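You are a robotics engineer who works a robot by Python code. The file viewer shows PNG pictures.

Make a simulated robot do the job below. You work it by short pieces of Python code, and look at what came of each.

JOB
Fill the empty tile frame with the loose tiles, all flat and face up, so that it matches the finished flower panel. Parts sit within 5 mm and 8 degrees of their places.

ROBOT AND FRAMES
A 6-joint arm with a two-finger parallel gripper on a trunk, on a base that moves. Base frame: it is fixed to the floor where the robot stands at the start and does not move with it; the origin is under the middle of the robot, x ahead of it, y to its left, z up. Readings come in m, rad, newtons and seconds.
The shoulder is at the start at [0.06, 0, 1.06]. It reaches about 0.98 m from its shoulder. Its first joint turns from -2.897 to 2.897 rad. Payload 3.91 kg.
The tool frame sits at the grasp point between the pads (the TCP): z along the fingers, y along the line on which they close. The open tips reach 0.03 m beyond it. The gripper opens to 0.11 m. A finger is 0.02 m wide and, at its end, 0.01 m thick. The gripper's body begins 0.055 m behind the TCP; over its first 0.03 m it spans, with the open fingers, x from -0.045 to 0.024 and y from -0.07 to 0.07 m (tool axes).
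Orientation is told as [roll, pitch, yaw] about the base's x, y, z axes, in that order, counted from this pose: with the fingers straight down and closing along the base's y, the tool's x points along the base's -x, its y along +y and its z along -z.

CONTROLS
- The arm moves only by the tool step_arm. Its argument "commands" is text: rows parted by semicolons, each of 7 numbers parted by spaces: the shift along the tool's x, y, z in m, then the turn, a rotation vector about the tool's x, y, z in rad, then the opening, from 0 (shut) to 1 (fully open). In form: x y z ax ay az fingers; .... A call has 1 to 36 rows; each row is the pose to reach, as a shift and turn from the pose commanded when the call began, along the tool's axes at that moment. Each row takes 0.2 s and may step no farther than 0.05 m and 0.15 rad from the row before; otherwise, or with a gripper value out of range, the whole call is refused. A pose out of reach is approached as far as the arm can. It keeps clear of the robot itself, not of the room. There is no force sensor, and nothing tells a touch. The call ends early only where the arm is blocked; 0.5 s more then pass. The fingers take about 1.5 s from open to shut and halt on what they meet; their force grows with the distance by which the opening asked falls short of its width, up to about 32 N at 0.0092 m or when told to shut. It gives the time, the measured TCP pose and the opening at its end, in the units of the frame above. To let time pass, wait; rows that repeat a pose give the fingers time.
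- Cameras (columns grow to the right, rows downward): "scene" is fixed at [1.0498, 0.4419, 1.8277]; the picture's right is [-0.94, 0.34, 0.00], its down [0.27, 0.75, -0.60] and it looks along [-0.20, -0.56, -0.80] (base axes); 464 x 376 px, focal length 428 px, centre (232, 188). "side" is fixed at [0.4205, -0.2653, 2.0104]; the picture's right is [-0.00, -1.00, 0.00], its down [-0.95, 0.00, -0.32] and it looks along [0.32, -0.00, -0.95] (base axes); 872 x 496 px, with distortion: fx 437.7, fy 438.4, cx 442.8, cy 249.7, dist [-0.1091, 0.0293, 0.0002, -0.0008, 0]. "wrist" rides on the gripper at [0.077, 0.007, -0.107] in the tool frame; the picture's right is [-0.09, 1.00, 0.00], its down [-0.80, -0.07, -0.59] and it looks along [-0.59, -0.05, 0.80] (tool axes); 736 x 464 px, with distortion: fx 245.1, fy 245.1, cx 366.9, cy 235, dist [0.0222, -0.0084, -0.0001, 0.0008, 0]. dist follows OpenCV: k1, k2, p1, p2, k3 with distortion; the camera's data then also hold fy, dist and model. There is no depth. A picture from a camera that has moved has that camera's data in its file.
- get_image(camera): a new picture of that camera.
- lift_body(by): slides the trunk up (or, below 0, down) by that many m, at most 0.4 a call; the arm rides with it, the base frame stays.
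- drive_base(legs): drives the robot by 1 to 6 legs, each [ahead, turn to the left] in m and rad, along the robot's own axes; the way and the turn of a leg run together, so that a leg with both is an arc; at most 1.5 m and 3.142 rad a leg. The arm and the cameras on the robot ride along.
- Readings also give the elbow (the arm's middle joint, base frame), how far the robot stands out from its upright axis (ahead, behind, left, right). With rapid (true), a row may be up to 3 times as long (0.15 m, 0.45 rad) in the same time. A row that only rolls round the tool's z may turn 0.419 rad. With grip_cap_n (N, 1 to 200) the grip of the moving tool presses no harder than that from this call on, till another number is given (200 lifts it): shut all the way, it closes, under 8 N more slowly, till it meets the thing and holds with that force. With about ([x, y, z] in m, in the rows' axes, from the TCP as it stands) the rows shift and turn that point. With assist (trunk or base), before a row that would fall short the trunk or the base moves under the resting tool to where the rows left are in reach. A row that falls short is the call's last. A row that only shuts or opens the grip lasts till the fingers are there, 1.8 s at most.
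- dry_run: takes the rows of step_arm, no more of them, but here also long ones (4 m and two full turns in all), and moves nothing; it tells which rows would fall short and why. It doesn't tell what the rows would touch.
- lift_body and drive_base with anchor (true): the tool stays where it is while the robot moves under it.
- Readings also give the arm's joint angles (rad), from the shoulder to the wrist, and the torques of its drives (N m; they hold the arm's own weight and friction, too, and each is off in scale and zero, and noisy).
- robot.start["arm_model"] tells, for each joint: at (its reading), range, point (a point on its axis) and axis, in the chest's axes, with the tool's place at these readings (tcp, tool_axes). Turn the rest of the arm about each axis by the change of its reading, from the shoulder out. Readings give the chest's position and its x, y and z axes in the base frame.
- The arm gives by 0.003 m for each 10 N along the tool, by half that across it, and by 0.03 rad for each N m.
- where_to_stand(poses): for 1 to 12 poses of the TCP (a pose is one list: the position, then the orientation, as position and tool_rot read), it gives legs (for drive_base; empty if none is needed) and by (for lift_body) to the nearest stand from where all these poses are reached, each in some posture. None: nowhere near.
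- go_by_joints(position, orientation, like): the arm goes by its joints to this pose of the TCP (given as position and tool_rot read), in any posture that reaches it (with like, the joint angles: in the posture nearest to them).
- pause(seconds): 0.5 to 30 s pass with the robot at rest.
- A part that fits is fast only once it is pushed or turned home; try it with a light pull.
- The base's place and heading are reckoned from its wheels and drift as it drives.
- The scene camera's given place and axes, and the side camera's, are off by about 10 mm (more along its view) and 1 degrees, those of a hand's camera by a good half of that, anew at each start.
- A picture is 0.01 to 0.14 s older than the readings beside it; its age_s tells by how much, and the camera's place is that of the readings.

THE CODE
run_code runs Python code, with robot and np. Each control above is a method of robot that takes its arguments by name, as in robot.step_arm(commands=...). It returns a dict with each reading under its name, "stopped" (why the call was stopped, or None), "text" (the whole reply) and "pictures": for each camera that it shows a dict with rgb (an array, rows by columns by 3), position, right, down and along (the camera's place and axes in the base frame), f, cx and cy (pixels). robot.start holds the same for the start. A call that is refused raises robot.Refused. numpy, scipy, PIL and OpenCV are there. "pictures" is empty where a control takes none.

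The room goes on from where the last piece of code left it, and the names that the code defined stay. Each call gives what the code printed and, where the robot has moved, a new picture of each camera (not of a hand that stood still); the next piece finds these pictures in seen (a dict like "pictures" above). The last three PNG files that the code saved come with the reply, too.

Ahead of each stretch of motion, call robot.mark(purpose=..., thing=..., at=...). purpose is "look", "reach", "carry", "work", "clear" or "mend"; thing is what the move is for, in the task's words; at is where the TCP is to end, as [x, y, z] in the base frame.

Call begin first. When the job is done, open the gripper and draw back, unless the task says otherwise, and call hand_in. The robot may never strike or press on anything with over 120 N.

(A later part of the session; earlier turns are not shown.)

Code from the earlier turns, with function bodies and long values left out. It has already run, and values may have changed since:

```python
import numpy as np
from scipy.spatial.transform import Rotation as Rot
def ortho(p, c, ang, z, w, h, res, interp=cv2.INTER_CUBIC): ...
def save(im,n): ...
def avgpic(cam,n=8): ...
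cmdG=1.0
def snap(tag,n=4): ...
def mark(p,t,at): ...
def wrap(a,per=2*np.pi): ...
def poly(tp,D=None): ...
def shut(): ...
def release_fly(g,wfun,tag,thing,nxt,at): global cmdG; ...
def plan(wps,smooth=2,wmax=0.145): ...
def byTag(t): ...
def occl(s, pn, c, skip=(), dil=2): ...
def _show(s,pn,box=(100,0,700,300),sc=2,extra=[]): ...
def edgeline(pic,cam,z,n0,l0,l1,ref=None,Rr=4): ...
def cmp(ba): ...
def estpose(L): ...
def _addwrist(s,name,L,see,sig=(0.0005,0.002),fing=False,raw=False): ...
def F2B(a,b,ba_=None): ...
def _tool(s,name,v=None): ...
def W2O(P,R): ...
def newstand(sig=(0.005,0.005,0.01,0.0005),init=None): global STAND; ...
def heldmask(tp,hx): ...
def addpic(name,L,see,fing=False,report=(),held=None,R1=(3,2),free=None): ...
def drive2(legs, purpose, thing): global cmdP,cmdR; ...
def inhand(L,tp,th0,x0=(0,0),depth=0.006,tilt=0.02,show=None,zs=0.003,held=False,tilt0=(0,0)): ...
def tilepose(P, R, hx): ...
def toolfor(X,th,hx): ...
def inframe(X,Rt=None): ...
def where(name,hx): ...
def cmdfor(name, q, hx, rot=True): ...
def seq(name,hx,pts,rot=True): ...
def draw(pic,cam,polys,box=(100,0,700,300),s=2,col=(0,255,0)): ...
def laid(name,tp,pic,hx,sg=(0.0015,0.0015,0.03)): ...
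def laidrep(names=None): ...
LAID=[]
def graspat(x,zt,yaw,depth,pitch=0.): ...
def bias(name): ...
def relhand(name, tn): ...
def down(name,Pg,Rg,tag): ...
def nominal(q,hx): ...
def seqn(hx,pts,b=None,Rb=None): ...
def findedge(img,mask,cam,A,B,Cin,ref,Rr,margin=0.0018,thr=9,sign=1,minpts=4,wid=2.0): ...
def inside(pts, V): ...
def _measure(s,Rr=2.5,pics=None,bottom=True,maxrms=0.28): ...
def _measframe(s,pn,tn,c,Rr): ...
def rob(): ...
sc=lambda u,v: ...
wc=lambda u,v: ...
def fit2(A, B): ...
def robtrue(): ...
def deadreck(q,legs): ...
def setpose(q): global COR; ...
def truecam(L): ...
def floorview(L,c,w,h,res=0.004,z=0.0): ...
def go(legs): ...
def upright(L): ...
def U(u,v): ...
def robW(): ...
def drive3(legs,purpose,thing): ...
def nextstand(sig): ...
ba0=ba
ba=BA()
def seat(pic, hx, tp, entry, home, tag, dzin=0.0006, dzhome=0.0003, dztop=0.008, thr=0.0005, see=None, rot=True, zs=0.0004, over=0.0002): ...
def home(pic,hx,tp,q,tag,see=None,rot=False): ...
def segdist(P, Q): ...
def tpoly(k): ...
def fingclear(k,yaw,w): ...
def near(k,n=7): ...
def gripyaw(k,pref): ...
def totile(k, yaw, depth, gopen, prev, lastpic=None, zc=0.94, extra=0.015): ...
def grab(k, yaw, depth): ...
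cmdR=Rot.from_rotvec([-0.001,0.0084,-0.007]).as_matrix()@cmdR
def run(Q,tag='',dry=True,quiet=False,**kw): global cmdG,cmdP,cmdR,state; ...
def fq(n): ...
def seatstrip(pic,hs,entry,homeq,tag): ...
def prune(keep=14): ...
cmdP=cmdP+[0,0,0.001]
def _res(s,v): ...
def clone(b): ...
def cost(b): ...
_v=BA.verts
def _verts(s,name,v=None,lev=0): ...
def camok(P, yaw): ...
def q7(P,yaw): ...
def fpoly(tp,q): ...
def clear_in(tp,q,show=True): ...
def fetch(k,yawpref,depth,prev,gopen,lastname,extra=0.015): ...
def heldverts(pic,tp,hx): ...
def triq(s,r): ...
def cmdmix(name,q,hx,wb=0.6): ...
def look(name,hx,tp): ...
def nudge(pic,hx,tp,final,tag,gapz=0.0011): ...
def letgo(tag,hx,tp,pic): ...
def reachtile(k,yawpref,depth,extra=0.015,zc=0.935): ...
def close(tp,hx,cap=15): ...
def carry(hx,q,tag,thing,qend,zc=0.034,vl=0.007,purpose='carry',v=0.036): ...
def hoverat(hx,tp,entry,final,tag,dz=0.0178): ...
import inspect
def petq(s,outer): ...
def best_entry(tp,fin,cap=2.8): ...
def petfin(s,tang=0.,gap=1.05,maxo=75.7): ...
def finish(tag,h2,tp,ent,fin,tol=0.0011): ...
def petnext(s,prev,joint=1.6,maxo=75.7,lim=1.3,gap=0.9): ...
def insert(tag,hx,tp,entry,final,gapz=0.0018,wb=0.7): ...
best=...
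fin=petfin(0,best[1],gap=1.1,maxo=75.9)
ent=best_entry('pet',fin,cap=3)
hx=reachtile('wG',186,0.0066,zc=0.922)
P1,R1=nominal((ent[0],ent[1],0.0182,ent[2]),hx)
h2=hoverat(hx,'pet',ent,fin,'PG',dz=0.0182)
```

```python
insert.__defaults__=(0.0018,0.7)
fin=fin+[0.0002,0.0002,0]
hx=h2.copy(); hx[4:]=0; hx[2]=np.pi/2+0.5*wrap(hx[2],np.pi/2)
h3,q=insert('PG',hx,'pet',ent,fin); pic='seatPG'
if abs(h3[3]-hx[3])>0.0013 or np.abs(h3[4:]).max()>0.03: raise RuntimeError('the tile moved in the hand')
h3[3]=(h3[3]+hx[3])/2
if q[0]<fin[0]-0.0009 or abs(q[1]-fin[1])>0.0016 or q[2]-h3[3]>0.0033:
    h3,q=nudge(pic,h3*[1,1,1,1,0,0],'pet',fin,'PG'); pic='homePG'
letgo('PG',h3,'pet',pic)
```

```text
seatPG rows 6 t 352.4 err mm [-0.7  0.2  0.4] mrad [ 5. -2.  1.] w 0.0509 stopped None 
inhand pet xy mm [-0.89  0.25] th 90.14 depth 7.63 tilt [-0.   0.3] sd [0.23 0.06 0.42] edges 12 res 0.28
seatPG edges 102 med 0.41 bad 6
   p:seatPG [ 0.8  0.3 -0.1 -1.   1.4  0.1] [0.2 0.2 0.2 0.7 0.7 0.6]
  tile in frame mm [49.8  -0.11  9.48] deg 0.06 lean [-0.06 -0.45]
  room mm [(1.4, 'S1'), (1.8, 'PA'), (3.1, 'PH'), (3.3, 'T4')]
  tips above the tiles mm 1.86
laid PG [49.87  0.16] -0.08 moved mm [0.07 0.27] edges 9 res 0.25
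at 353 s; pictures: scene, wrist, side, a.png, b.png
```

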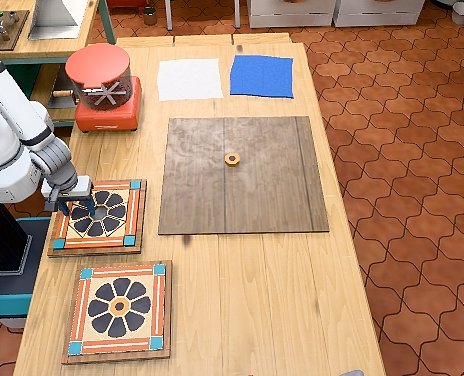

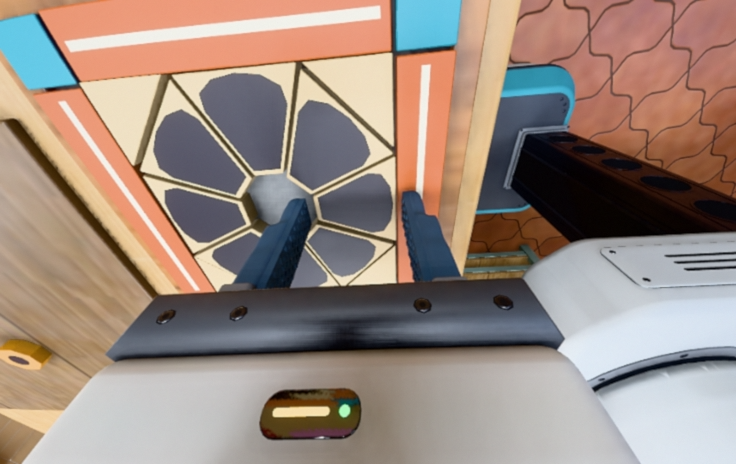

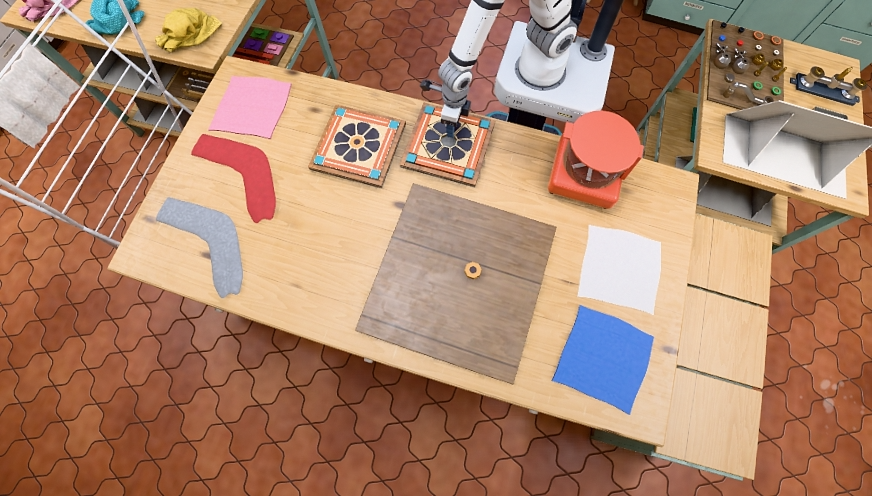

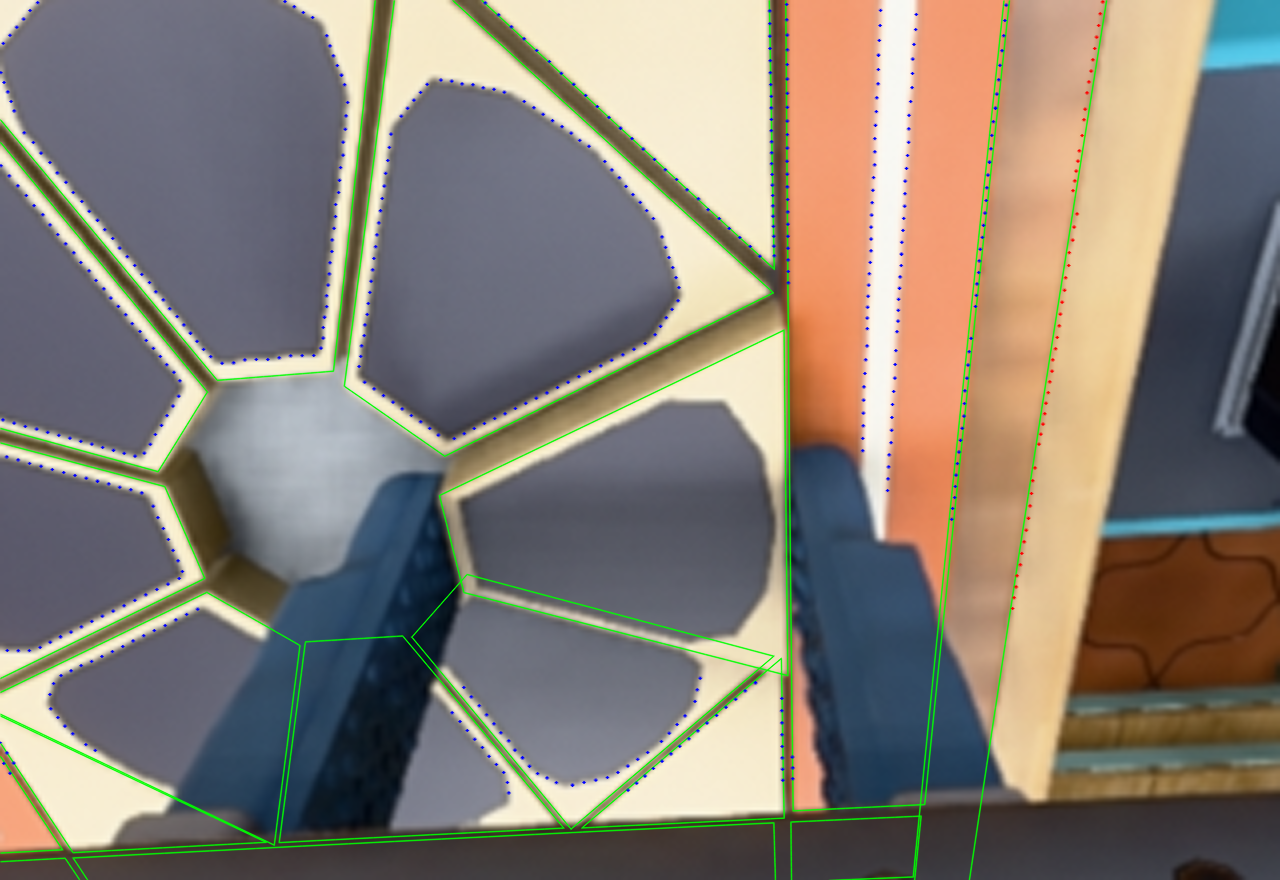

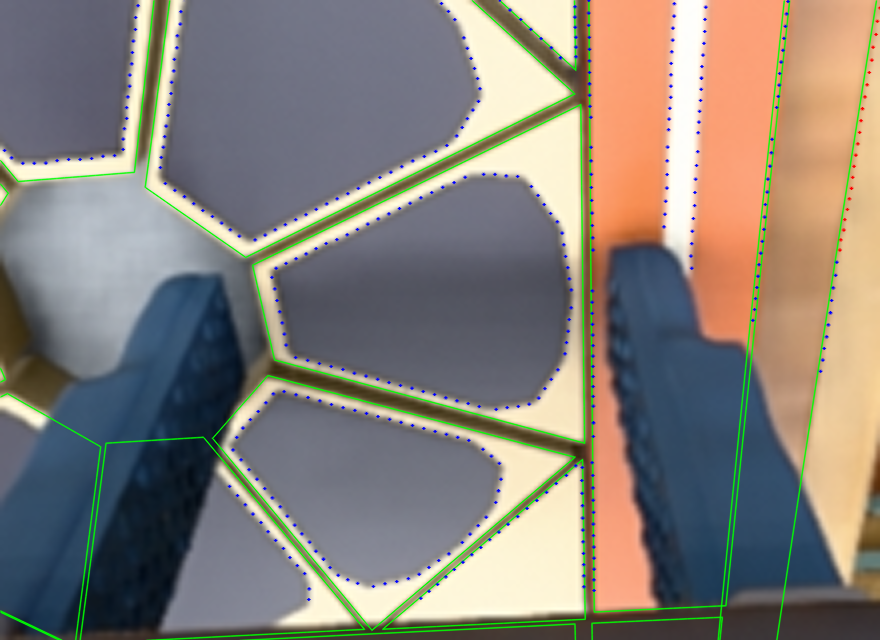

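```python
PETS=[n for n in LAID if ba.inst[n]['type']=='pet']
def octbest():
    Ps=[fpoly('pet',fq(n)) for n in PETS]; best=None
    for da in np.arange(-2,2.01,0.1):
        for db in np.arange(-2,2.01,0.1):
            q=np.array([da/1000,db/1000,0.]); c=min(segdist(fpoly('oct',q),P) for P in Ps)*1000-0.01*np.hypot(da,db)
            if best is None or c>best[0]: best=(c,q)
    print('centre',best[1]*1000,[(n,round(float(segdist(fpoly('oct',best[1]),P))*1000,1)) for n,P in zip(PETS,Ps)]); return best[1]
fin=octbest()
hx=reachtile('wO',252,0.0066,zc=0.925)
opts=[]
for k in range(8):
    P1,R1=nominal((fin[0],fin[1],0.0182,k*np.pi/4),hx); opts.append(np.linalg.norm(Rot.from_matrix(R1@cmdR.T).as_rotvec()))
fin[2]=wrap(int(np.argmin(opts))*np.pi/4); print('turn',np.degrees(min(opts)),np.degrees(fin[2])); ent=fin.copy()
h2=hoverat(hx,'oct',ent,fin,'O',dz=0.0182)
```

```text
centre [1. 0. 0.] [('PA', 1.9), ('PC', 3.9), ('PB', 2.9), ('PE', 2.0), ('PD', 4.1), ('PF', 2.4), ('PH', 2.1), ('PG', 1.9)]
hoverwO rows 16 t 356.6 err mm [-0.4  0.2  0.3] mrad [ 5.  2. -1.] w 0.058 stopped None ([0.033, 0.962, 0.0, 1.108, -0.005, 1.068, -1.562], [-0.485, 0.125])
hoverwO edges 8 med 0.31 bad 0
   p:hoverwO [ 0.1 -0.1  0.9 -0.5  0.2  0. ] [0.4 0.4 0.4 2.  2.  2. ]
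downwO rows 4 t 357.9 err mm [-0.4  0.9 -0.4] mrad [6. 0. 1.] w 0.058 stopped None 
downwO edges 9 med 0.39 bad 0
   p:downwO [-0.3 -0.   0.8  0.  -0.  -0.1] [0.3 0.3 0.3 1.9 1.9 2. ]
  before closing mm [0.65 0.92 6.4 ] deg [90.01  0.22 -0.29]
shut rows 1 t 359.5 err mm [-0.5  0.5  0. ] mrad [ 4. -0.  0.] w 0.0419 stopped None 
inhand oct xy mm [0.4  0.03] th 90.3 depth 6.34 tilt [-0.  -0.3] sd [0.16 0.08 0.29] edges 8 res 0.17
turn 2.555056570333589 0.0
hovO rows 20 t 363.7 err mm [-0.2  0.6 -0.7] mrad [-0. -3. -1.] w 0.0419 stopped None ([0.571, 0.354, 0.0, 2.286, -0.005, 0.503, -2.142], [-0.485, 0.125])
inhand oct xy mm [0.33 0.08] th 90.34 depth 6.46 tilt [ 0.  -0.4] sd [0.14 0.09 0.26] edges 7 res 0.4
hovO edges 108 med 0.36 bad 2
   p:hovO [ 0.1 -0.1  0.2  0.7  2.9  0.1] [0.2 0.2 0.2 0.7 0.7 0.6]
  tile in frame mm [ 0.67 -0.21 17.67] deg 0.1 lean [0.06 0.38]
  room mm [(1.5, 'PE'), (2.1, 'PF'), (2.1, 'PH'), (2.3, 'PG')]
at 364 s; pictures: scene, wrist, side, a.png
```

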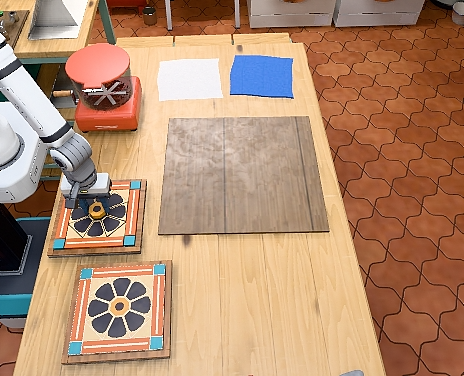

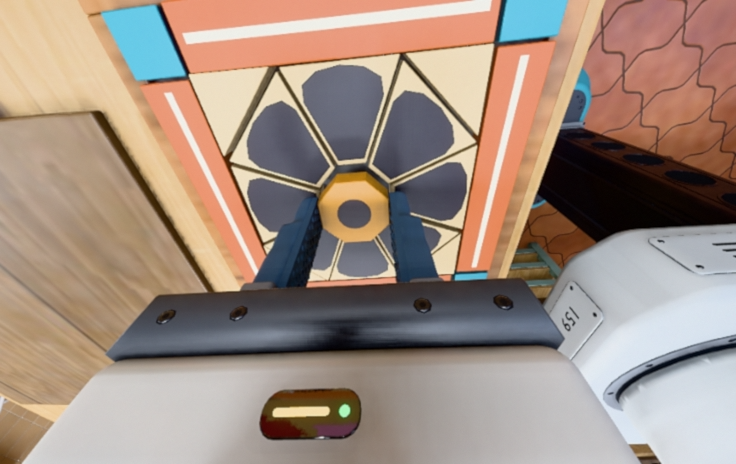

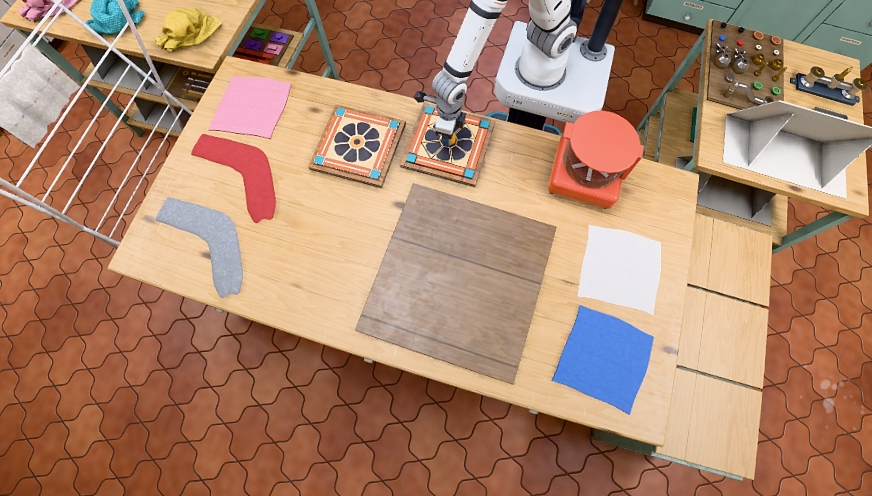

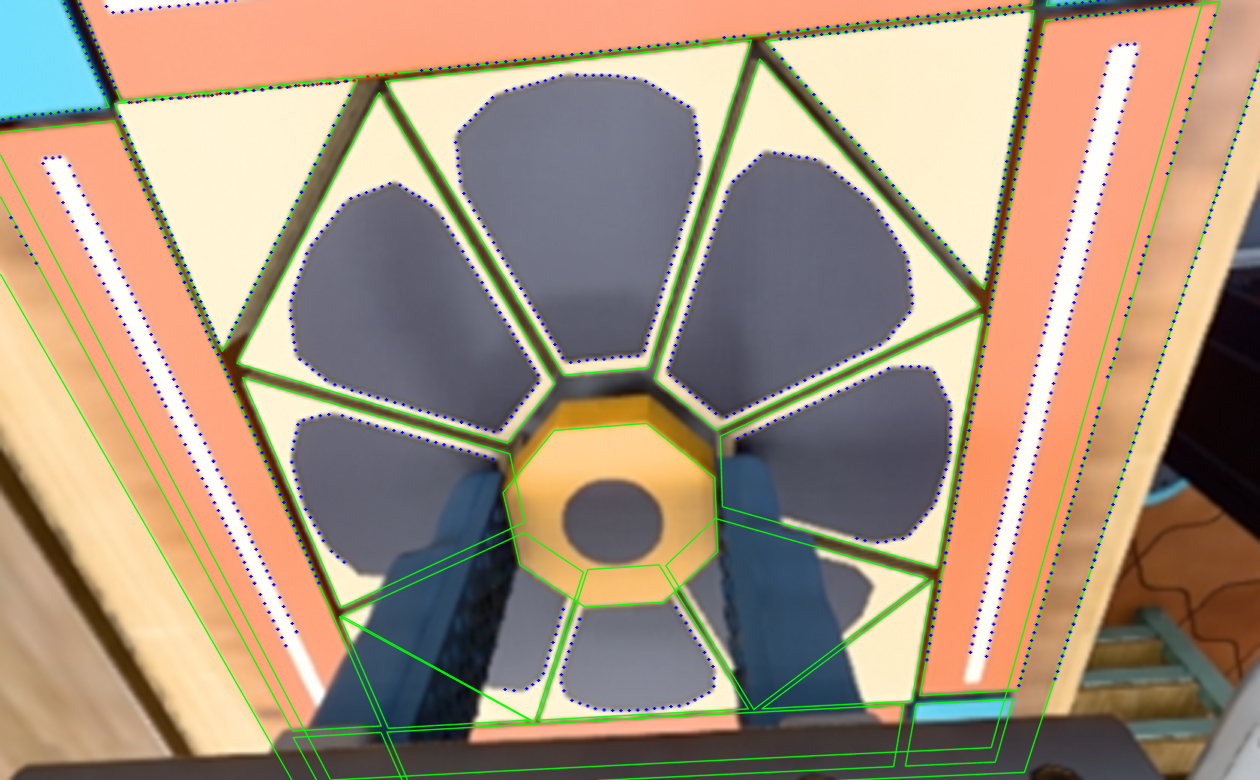

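```python
f2=octbest(); fin[:2]=f2[:2]; ent=fin.copy()
hx=h2.copy(); hx[4:]=0; hx[2]=np.pi/2+0.5*wrap(hx[2],np.pi/2)
h3,q=insert('O',hx,'oct',ent,fin); pic='seatO'
if abs(h3[3]-hx[3])>0.0013 or np.abs(h3[4:]).max()>0.03: raise RuntimeError('the tile moved in the hand')
h3[3]=(h3[3]+hx[3])/2
if clear_in('oct',q,False)<0.4 or q[2]>0.0112:
    h3,q=nudge(pic,h3*[1,1,1,1,0,0],'oct',fin,'O'); pic='homeO'
letgo('O',h3,'oct',pic)
```

```text
centre [1.  0.2 0. ] [('PA', 1.9), ('PC', 3.8), ('PB', 2.8), ('PE', 1.8), ('PD', 4.1), ('PF', 2.5), ('PH', 2.2), ('PG', 1.9)]
seatO rows 6 t 365.3 err mm [ 0.1 -0.4 -1.4] mrad [-0. -3. -2.] w 0.0419 stopped None 
inhand oct xy mm [0.18 0.11] th 90.31 depth 6.84 tilt [-0.  -0.3] sd [0.22 0.11 0.44] edges 7 res 0.3
seatO edges 101 med 0.3 bad 1
   p:seatO [-0.2 -0.4  0.7  0.   1.7  0.7] [0.2 0.2 0.2 0.7 0.7 0.6]
  tile in frame mm [0.55 0.07 8.38] deg 0.09 lean [0.   0.29]
  room mm [(1.5, 'PE'), (2.3, 'PA'), (2.4, 'PF'), (2.4, 'PG')]
  tips above the tiles mm 1.54
laid O [0.55 0.53] -0.58 moved mm [-0.    0.47] edges 8 res 0.58
at 366 s; pictures: scene, wrist, side, a.png, b.png
```

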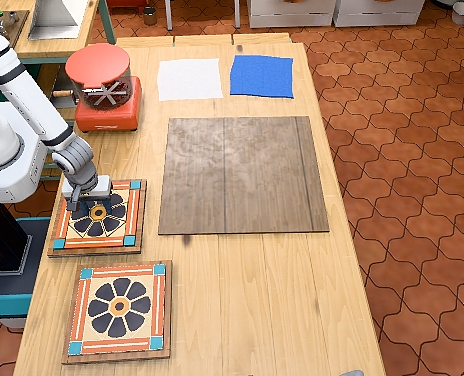

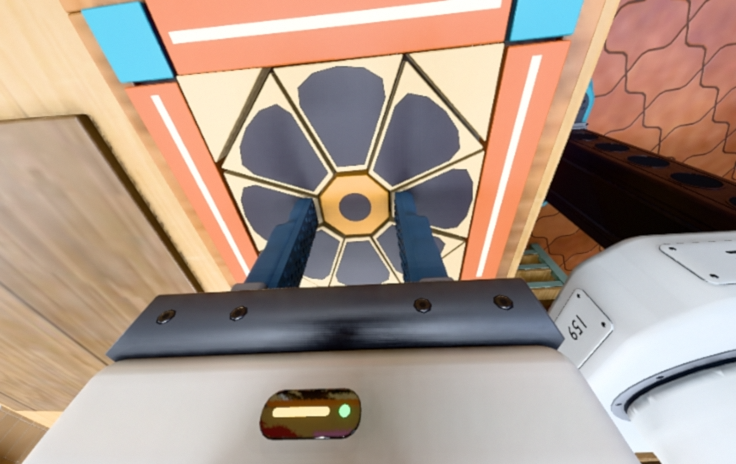

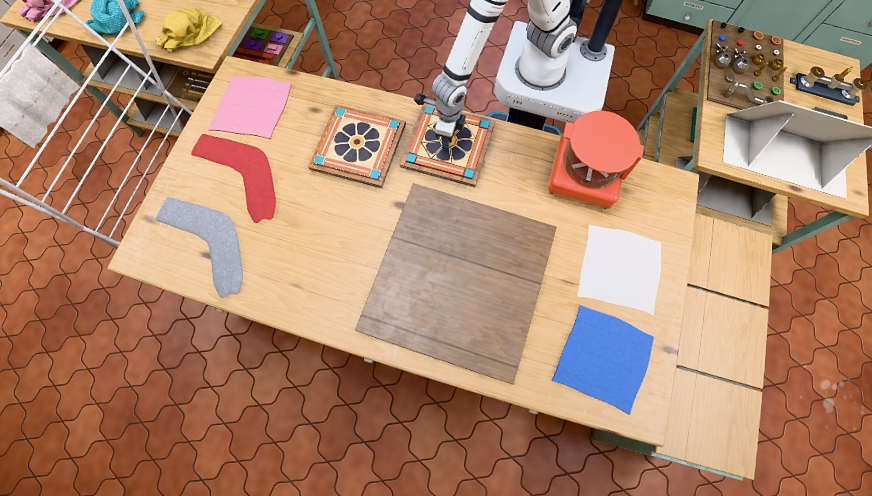

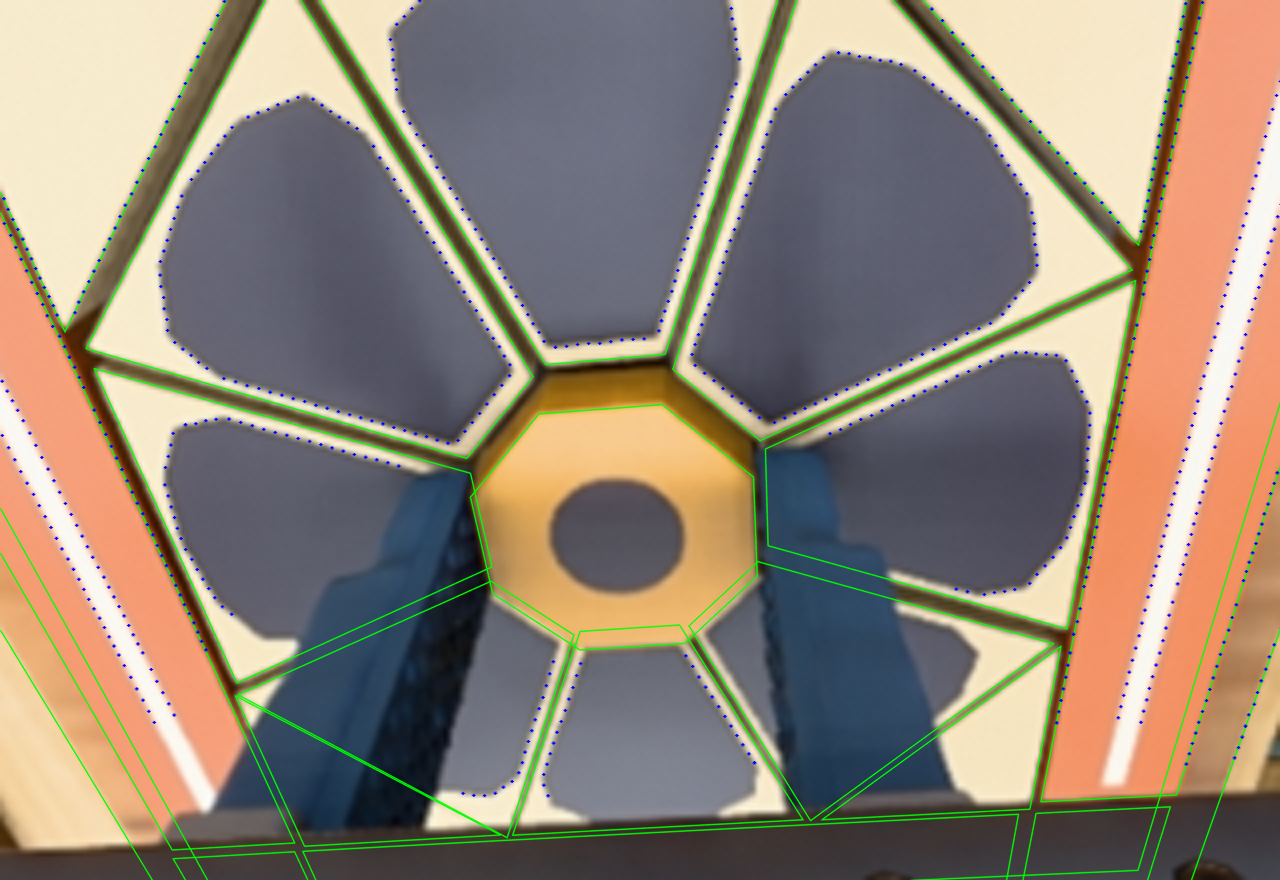

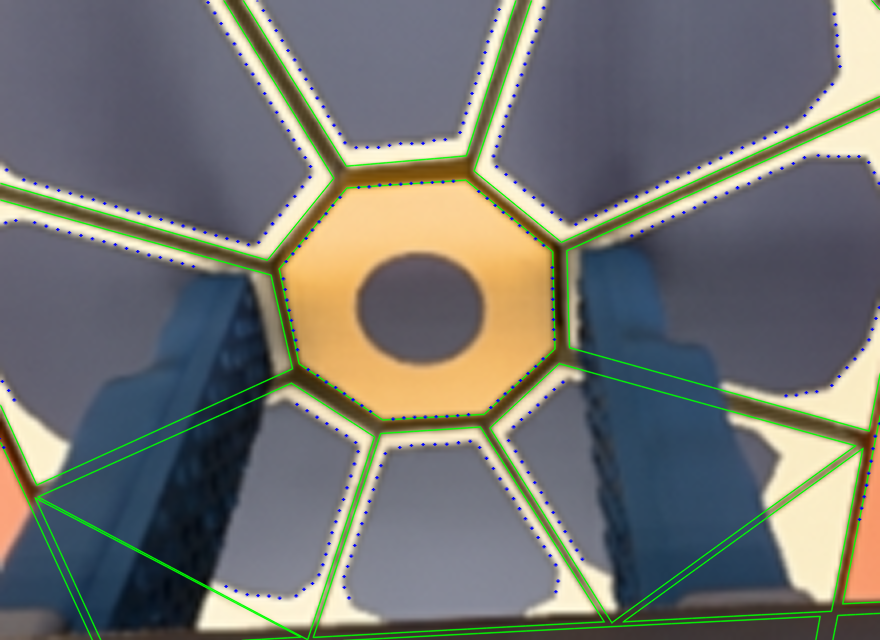

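```python
P0=cmdP.copy(); Pend=P0+[0,0,0.15]
mark('clear','centre tile',Pend)
run(plan([(P0+[0,0,0.014],cmdR,cmdG,0.012),(Pend,cmdR,1.0,0.028)],smooth=2),'back')
L=snap('back',5)
addpic('back',L,['fr']+LAID,R1=(3,2))
laidrep()
save(ba.show('back',(200,0,540,290),3),'a.png')
f=ba.v['t:fr']
o1=ortho(dict(ba.cam('back'),rgb=L['pic']['rgb']),f[:2],f[2],ba.v['zf'][0],0.26,0.26,0.0003)
save(o1,'b.png')
```

```text
back rows 9 t 368.3 err mm [-0.3  0.8  2.7] mrad [ 3. -3.  0.] w 0.1095 stopped None ([0.572, 0.08, 0.0, 2.154, -0.003, 0.906, -2.149], [-0.485, 0.125])
back edges 153 med 0.61 bad 10
   p:back [ 1.1  0.5 -0.3 -3.   2.6 -1. ] [0.2 0.2 0.2 1.  1.1 0.6]
   Q3 [-90.57 -89.96] 0.25
   Q2 [-89.96  89.78] 0.17
   S4 [-89.79   0.36] -179.81
   Q4 [ 89.9  -89.65] -179.94
   Q1 [89.85 90.52] -89.95
   S1 [90.2   1.21] 0.15
   S2 [ 0.02 90.68] -89.91
   S3 [ -1.08 -89.77] -89.94
   T4 [ 64.89 -64.8 ] -44.89
   T3 [-65.15  66.62] 135.08
   T1 [-64.27 -64.64] -134.64
   T2 [64.47 66.47] 45.27
   PA [35.34 35.04] 45.07
   PC [ 0.97 51.07] 90.51
   PB [-34.1   35.66] 134.76
   PE [-47.91  -0.3 ] -179.82
   PD [-34.82 -36.32] -134.93
   PF [ -0.37 -49.36] -89.83
   PH [ 34.41 -35.91] -45.0
   PG [49.92  0.36] 0.06
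   O [0.53 0.51] -0.61
at 368 s; pictures: scene, wrist, side, a.png, b.png
```

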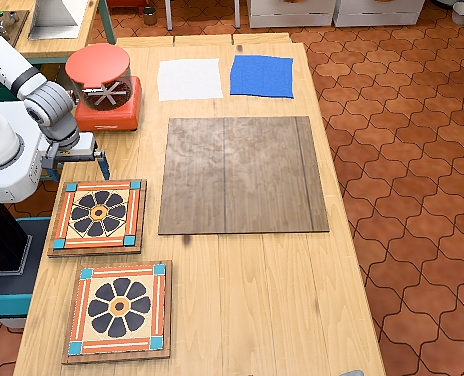

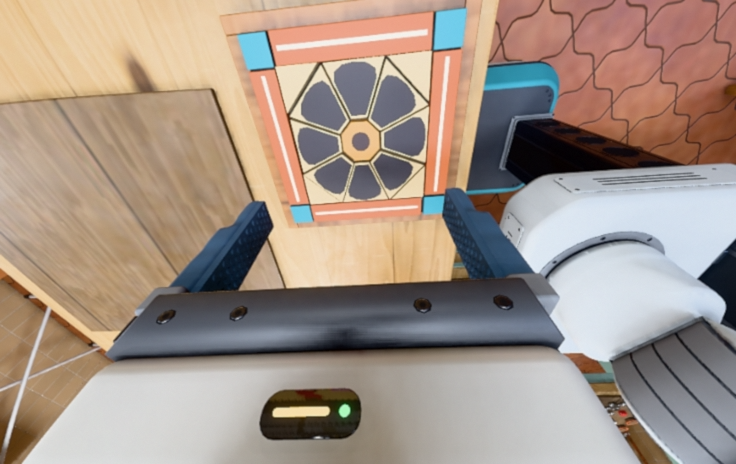

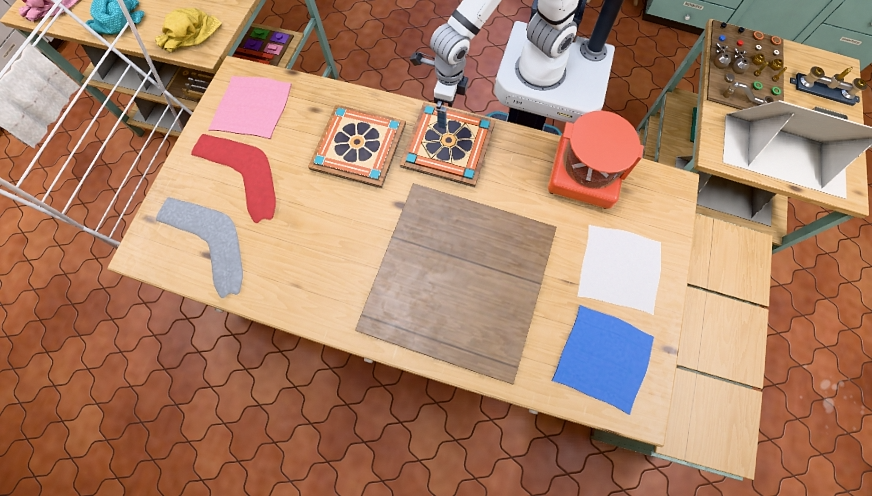

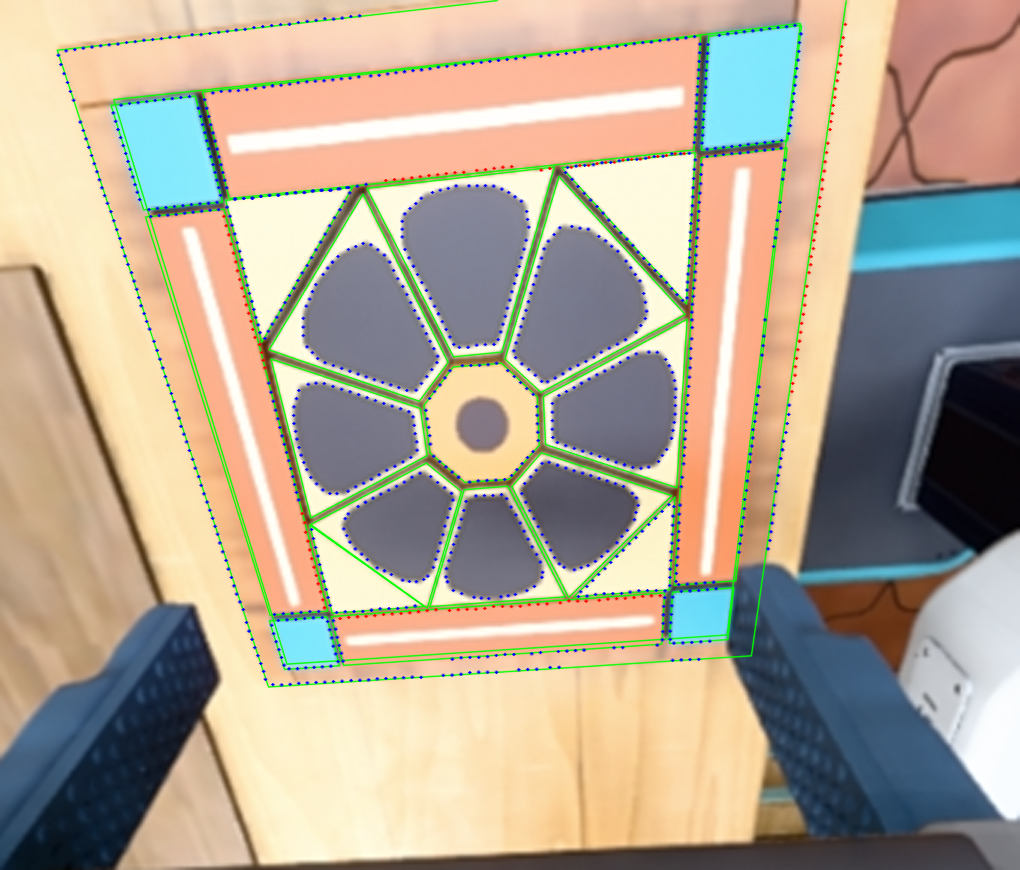

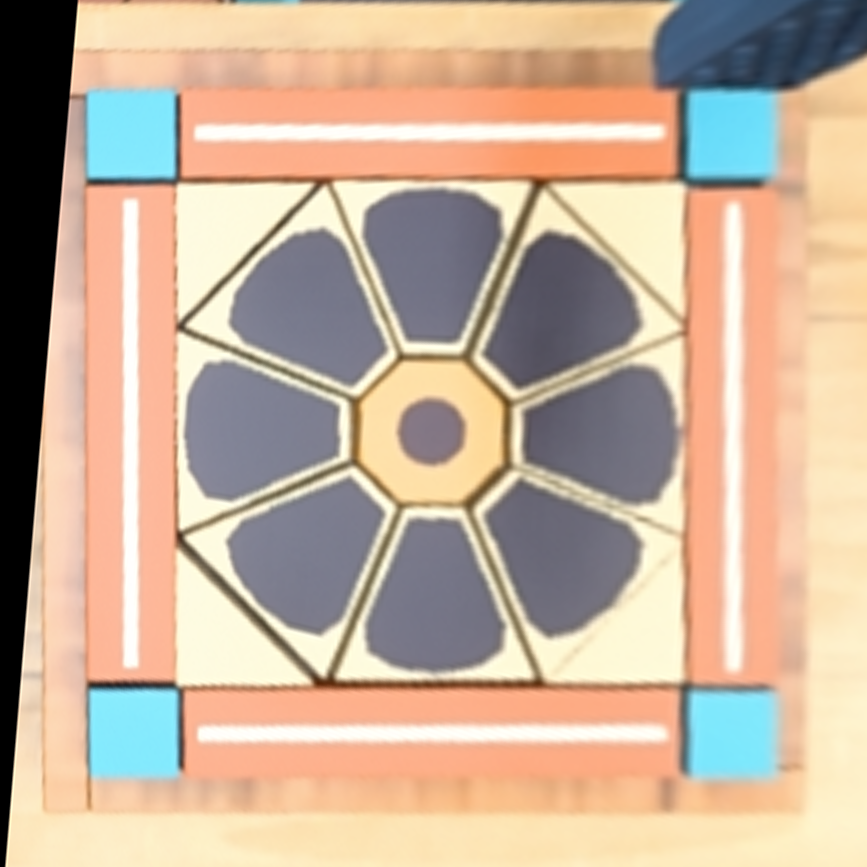

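```python
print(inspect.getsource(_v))
b2=clone(ba)
for n in LAID:
    k='t:'+n
    b2.v[k]=np.r_[ba.v[k][:3],0,0,0]; b2.m[k]=b2.v[k].copy(); b2.sg[k]=np.array([0.003,0.003,0.05,0.004,0.08,0.08])
b2.solve(free=lambda k:k.startswith('p:') or k[2:] in LAID,iters=6)
for n in LAID:
    x=b2.v['t:'+n]; sd=b2.sd['t:'+n]; print(n,'dz mm %.2f (%.2f)'%(x[3]*1000,sd[3]*1000),'tilt deg',np.round(np.degrees(x[4:]),1),np.round(np.degrees(sd[4:]),1))
# places
s=(0.1037-0.0140); tgt={}
worst=[]
for n in LAID:
    q=fq(n); tp=ba.inst[n]['type']; a=np.arctan2(q[1],q[0]); a0=np.round(a/(np.pi/4))*np.pi/4
    r=dict(sq=0.0890*2**.5,str=0.0890,tri=None,pet=0.0485,oct=0)[tp]
    if tp=='tri': r=0.07575+0.0147
    e=np.linalg.norm(q[:2]-r*np.array([np.cos(a0),np.sin(a0)]))*1000
    worst.append((n,round(float(e),1),round(float(np.degrees(wrap(q[2],np.pi/4))),1)))
print(worst); print(poly('tri')*1000)
ps=avgpic('scene',8) if 'n' in inspect.signature(avgpic).parameters or True else None
print(type(ps), ps.keys() if isinstance(ps,dict) else None)
```

```text
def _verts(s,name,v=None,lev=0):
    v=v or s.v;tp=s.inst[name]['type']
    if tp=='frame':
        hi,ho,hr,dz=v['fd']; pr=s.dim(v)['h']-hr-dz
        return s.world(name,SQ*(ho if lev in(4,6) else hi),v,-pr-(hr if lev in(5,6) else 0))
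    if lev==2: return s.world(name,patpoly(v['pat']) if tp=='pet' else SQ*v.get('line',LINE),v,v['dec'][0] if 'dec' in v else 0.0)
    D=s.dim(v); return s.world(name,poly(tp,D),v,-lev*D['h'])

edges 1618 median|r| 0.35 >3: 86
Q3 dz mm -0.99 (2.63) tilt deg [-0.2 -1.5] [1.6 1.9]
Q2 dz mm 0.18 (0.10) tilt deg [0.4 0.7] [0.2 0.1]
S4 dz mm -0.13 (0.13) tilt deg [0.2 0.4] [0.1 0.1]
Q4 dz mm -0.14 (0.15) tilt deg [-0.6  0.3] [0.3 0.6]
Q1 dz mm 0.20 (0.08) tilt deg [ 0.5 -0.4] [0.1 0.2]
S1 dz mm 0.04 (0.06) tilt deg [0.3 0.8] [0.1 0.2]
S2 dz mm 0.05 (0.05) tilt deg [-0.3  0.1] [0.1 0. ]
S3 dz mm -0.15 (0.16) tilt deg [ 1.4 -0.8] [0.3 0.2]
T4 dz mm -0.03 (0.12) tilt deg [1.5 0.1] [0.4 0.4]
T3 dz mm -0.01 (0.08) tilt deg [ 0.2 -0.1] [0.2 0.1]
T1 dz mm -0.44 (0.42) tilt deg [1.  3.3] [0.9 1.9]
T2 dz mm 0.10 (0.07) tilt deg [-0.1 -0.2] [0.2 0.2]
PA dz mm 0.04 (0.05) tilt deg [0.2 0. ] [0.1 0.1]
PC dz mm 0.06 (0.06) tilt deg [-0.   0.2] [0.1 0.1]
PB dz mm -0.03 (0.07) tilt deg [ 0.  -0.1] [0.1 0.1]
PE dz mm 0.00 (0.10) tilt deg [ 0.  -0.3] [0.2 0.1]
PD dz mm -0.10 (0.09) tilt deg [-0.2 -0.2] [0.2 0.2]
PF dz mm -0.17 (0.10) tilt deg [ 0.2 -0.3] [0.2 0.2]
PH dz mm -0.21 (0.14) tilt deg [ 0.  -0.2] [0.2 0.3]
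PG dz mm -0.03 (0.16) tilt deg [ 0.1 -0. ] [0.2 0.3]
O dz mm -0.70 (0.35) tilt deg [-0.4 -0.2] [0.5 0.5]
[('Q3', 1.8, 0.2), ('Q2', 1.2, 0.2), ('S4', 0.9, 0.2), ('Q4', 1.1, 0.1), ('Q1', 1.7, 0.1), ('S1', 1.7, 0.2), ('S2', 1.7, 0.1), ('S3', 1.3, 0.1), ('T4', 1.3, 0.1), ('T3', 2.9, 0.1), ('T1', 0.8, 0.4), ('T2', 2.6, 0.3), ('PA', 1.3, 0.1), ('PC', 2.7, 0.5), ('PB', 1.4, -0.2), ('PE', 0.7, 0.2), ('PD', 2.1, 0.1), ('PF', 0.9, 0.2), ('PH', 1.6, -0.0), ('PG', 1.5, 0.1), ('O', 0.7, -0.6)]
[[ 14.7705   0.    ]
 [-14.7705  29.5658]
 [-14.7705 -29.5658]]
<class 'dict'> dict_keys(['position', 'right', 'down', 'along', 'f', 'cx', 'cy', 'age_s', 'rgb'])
at 368 s; pictures: none, as the robot has not moved
```

```python
f=ba.v['t:fr']; c=F2B(0,0.135)
pd_=avgpic('side',8)
ims=[ortho(dict(ba0.cam(n),rgb=p['rgb']),np.array(c)[:2],f[2],0.8675,0.56,0.30,0.0005) for n,p in(('scene',ps),('side',pd_))]
save(np.vstack(ims),'a.png')
```

```text
at 368 s; pictures: a.png
```

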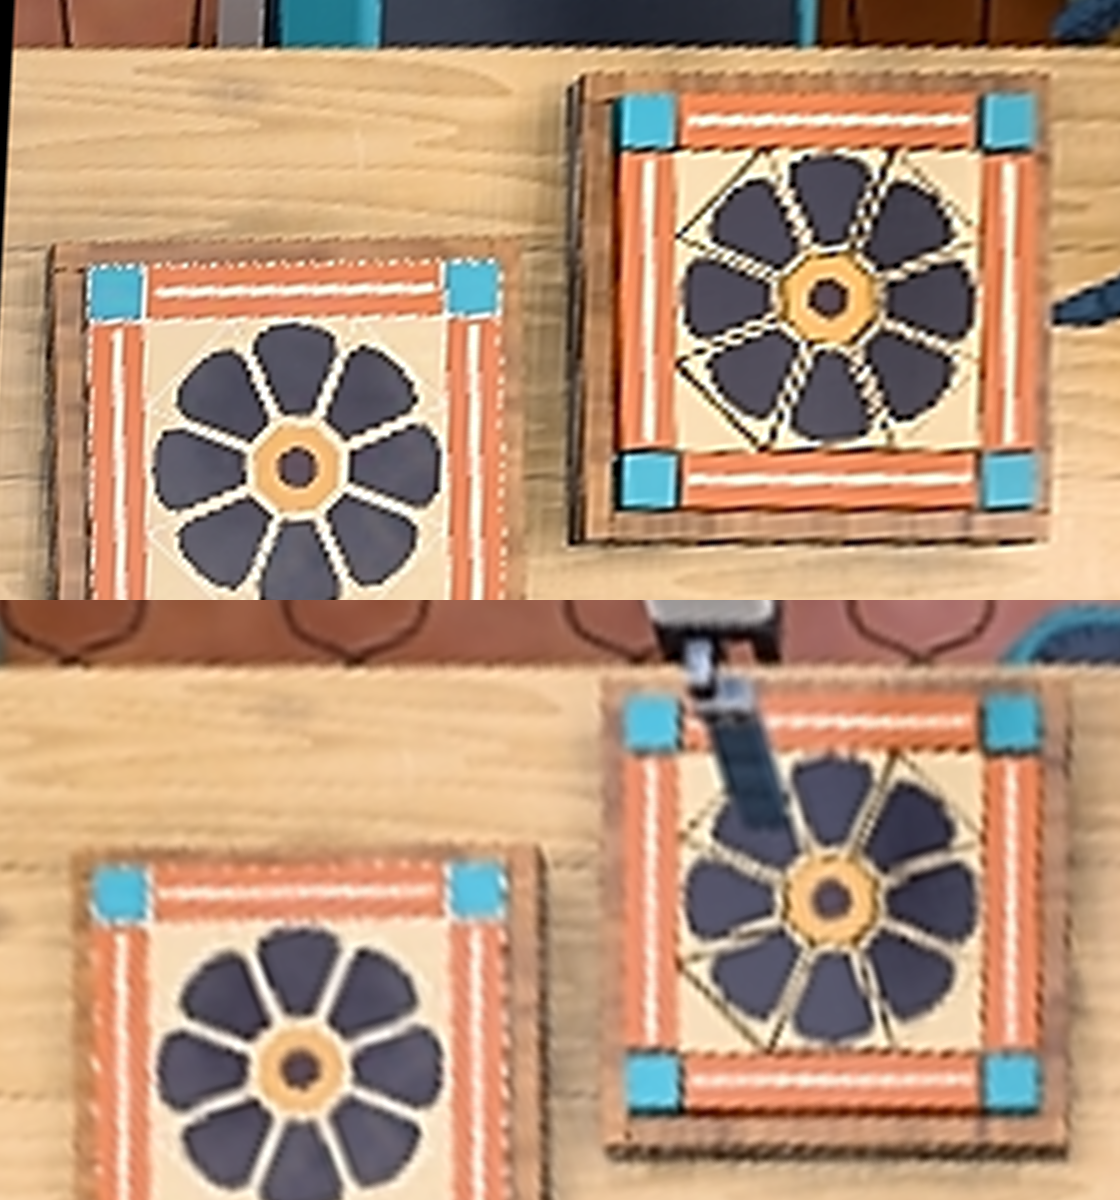

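Request:
hand_in()

```text
Handed in.
```

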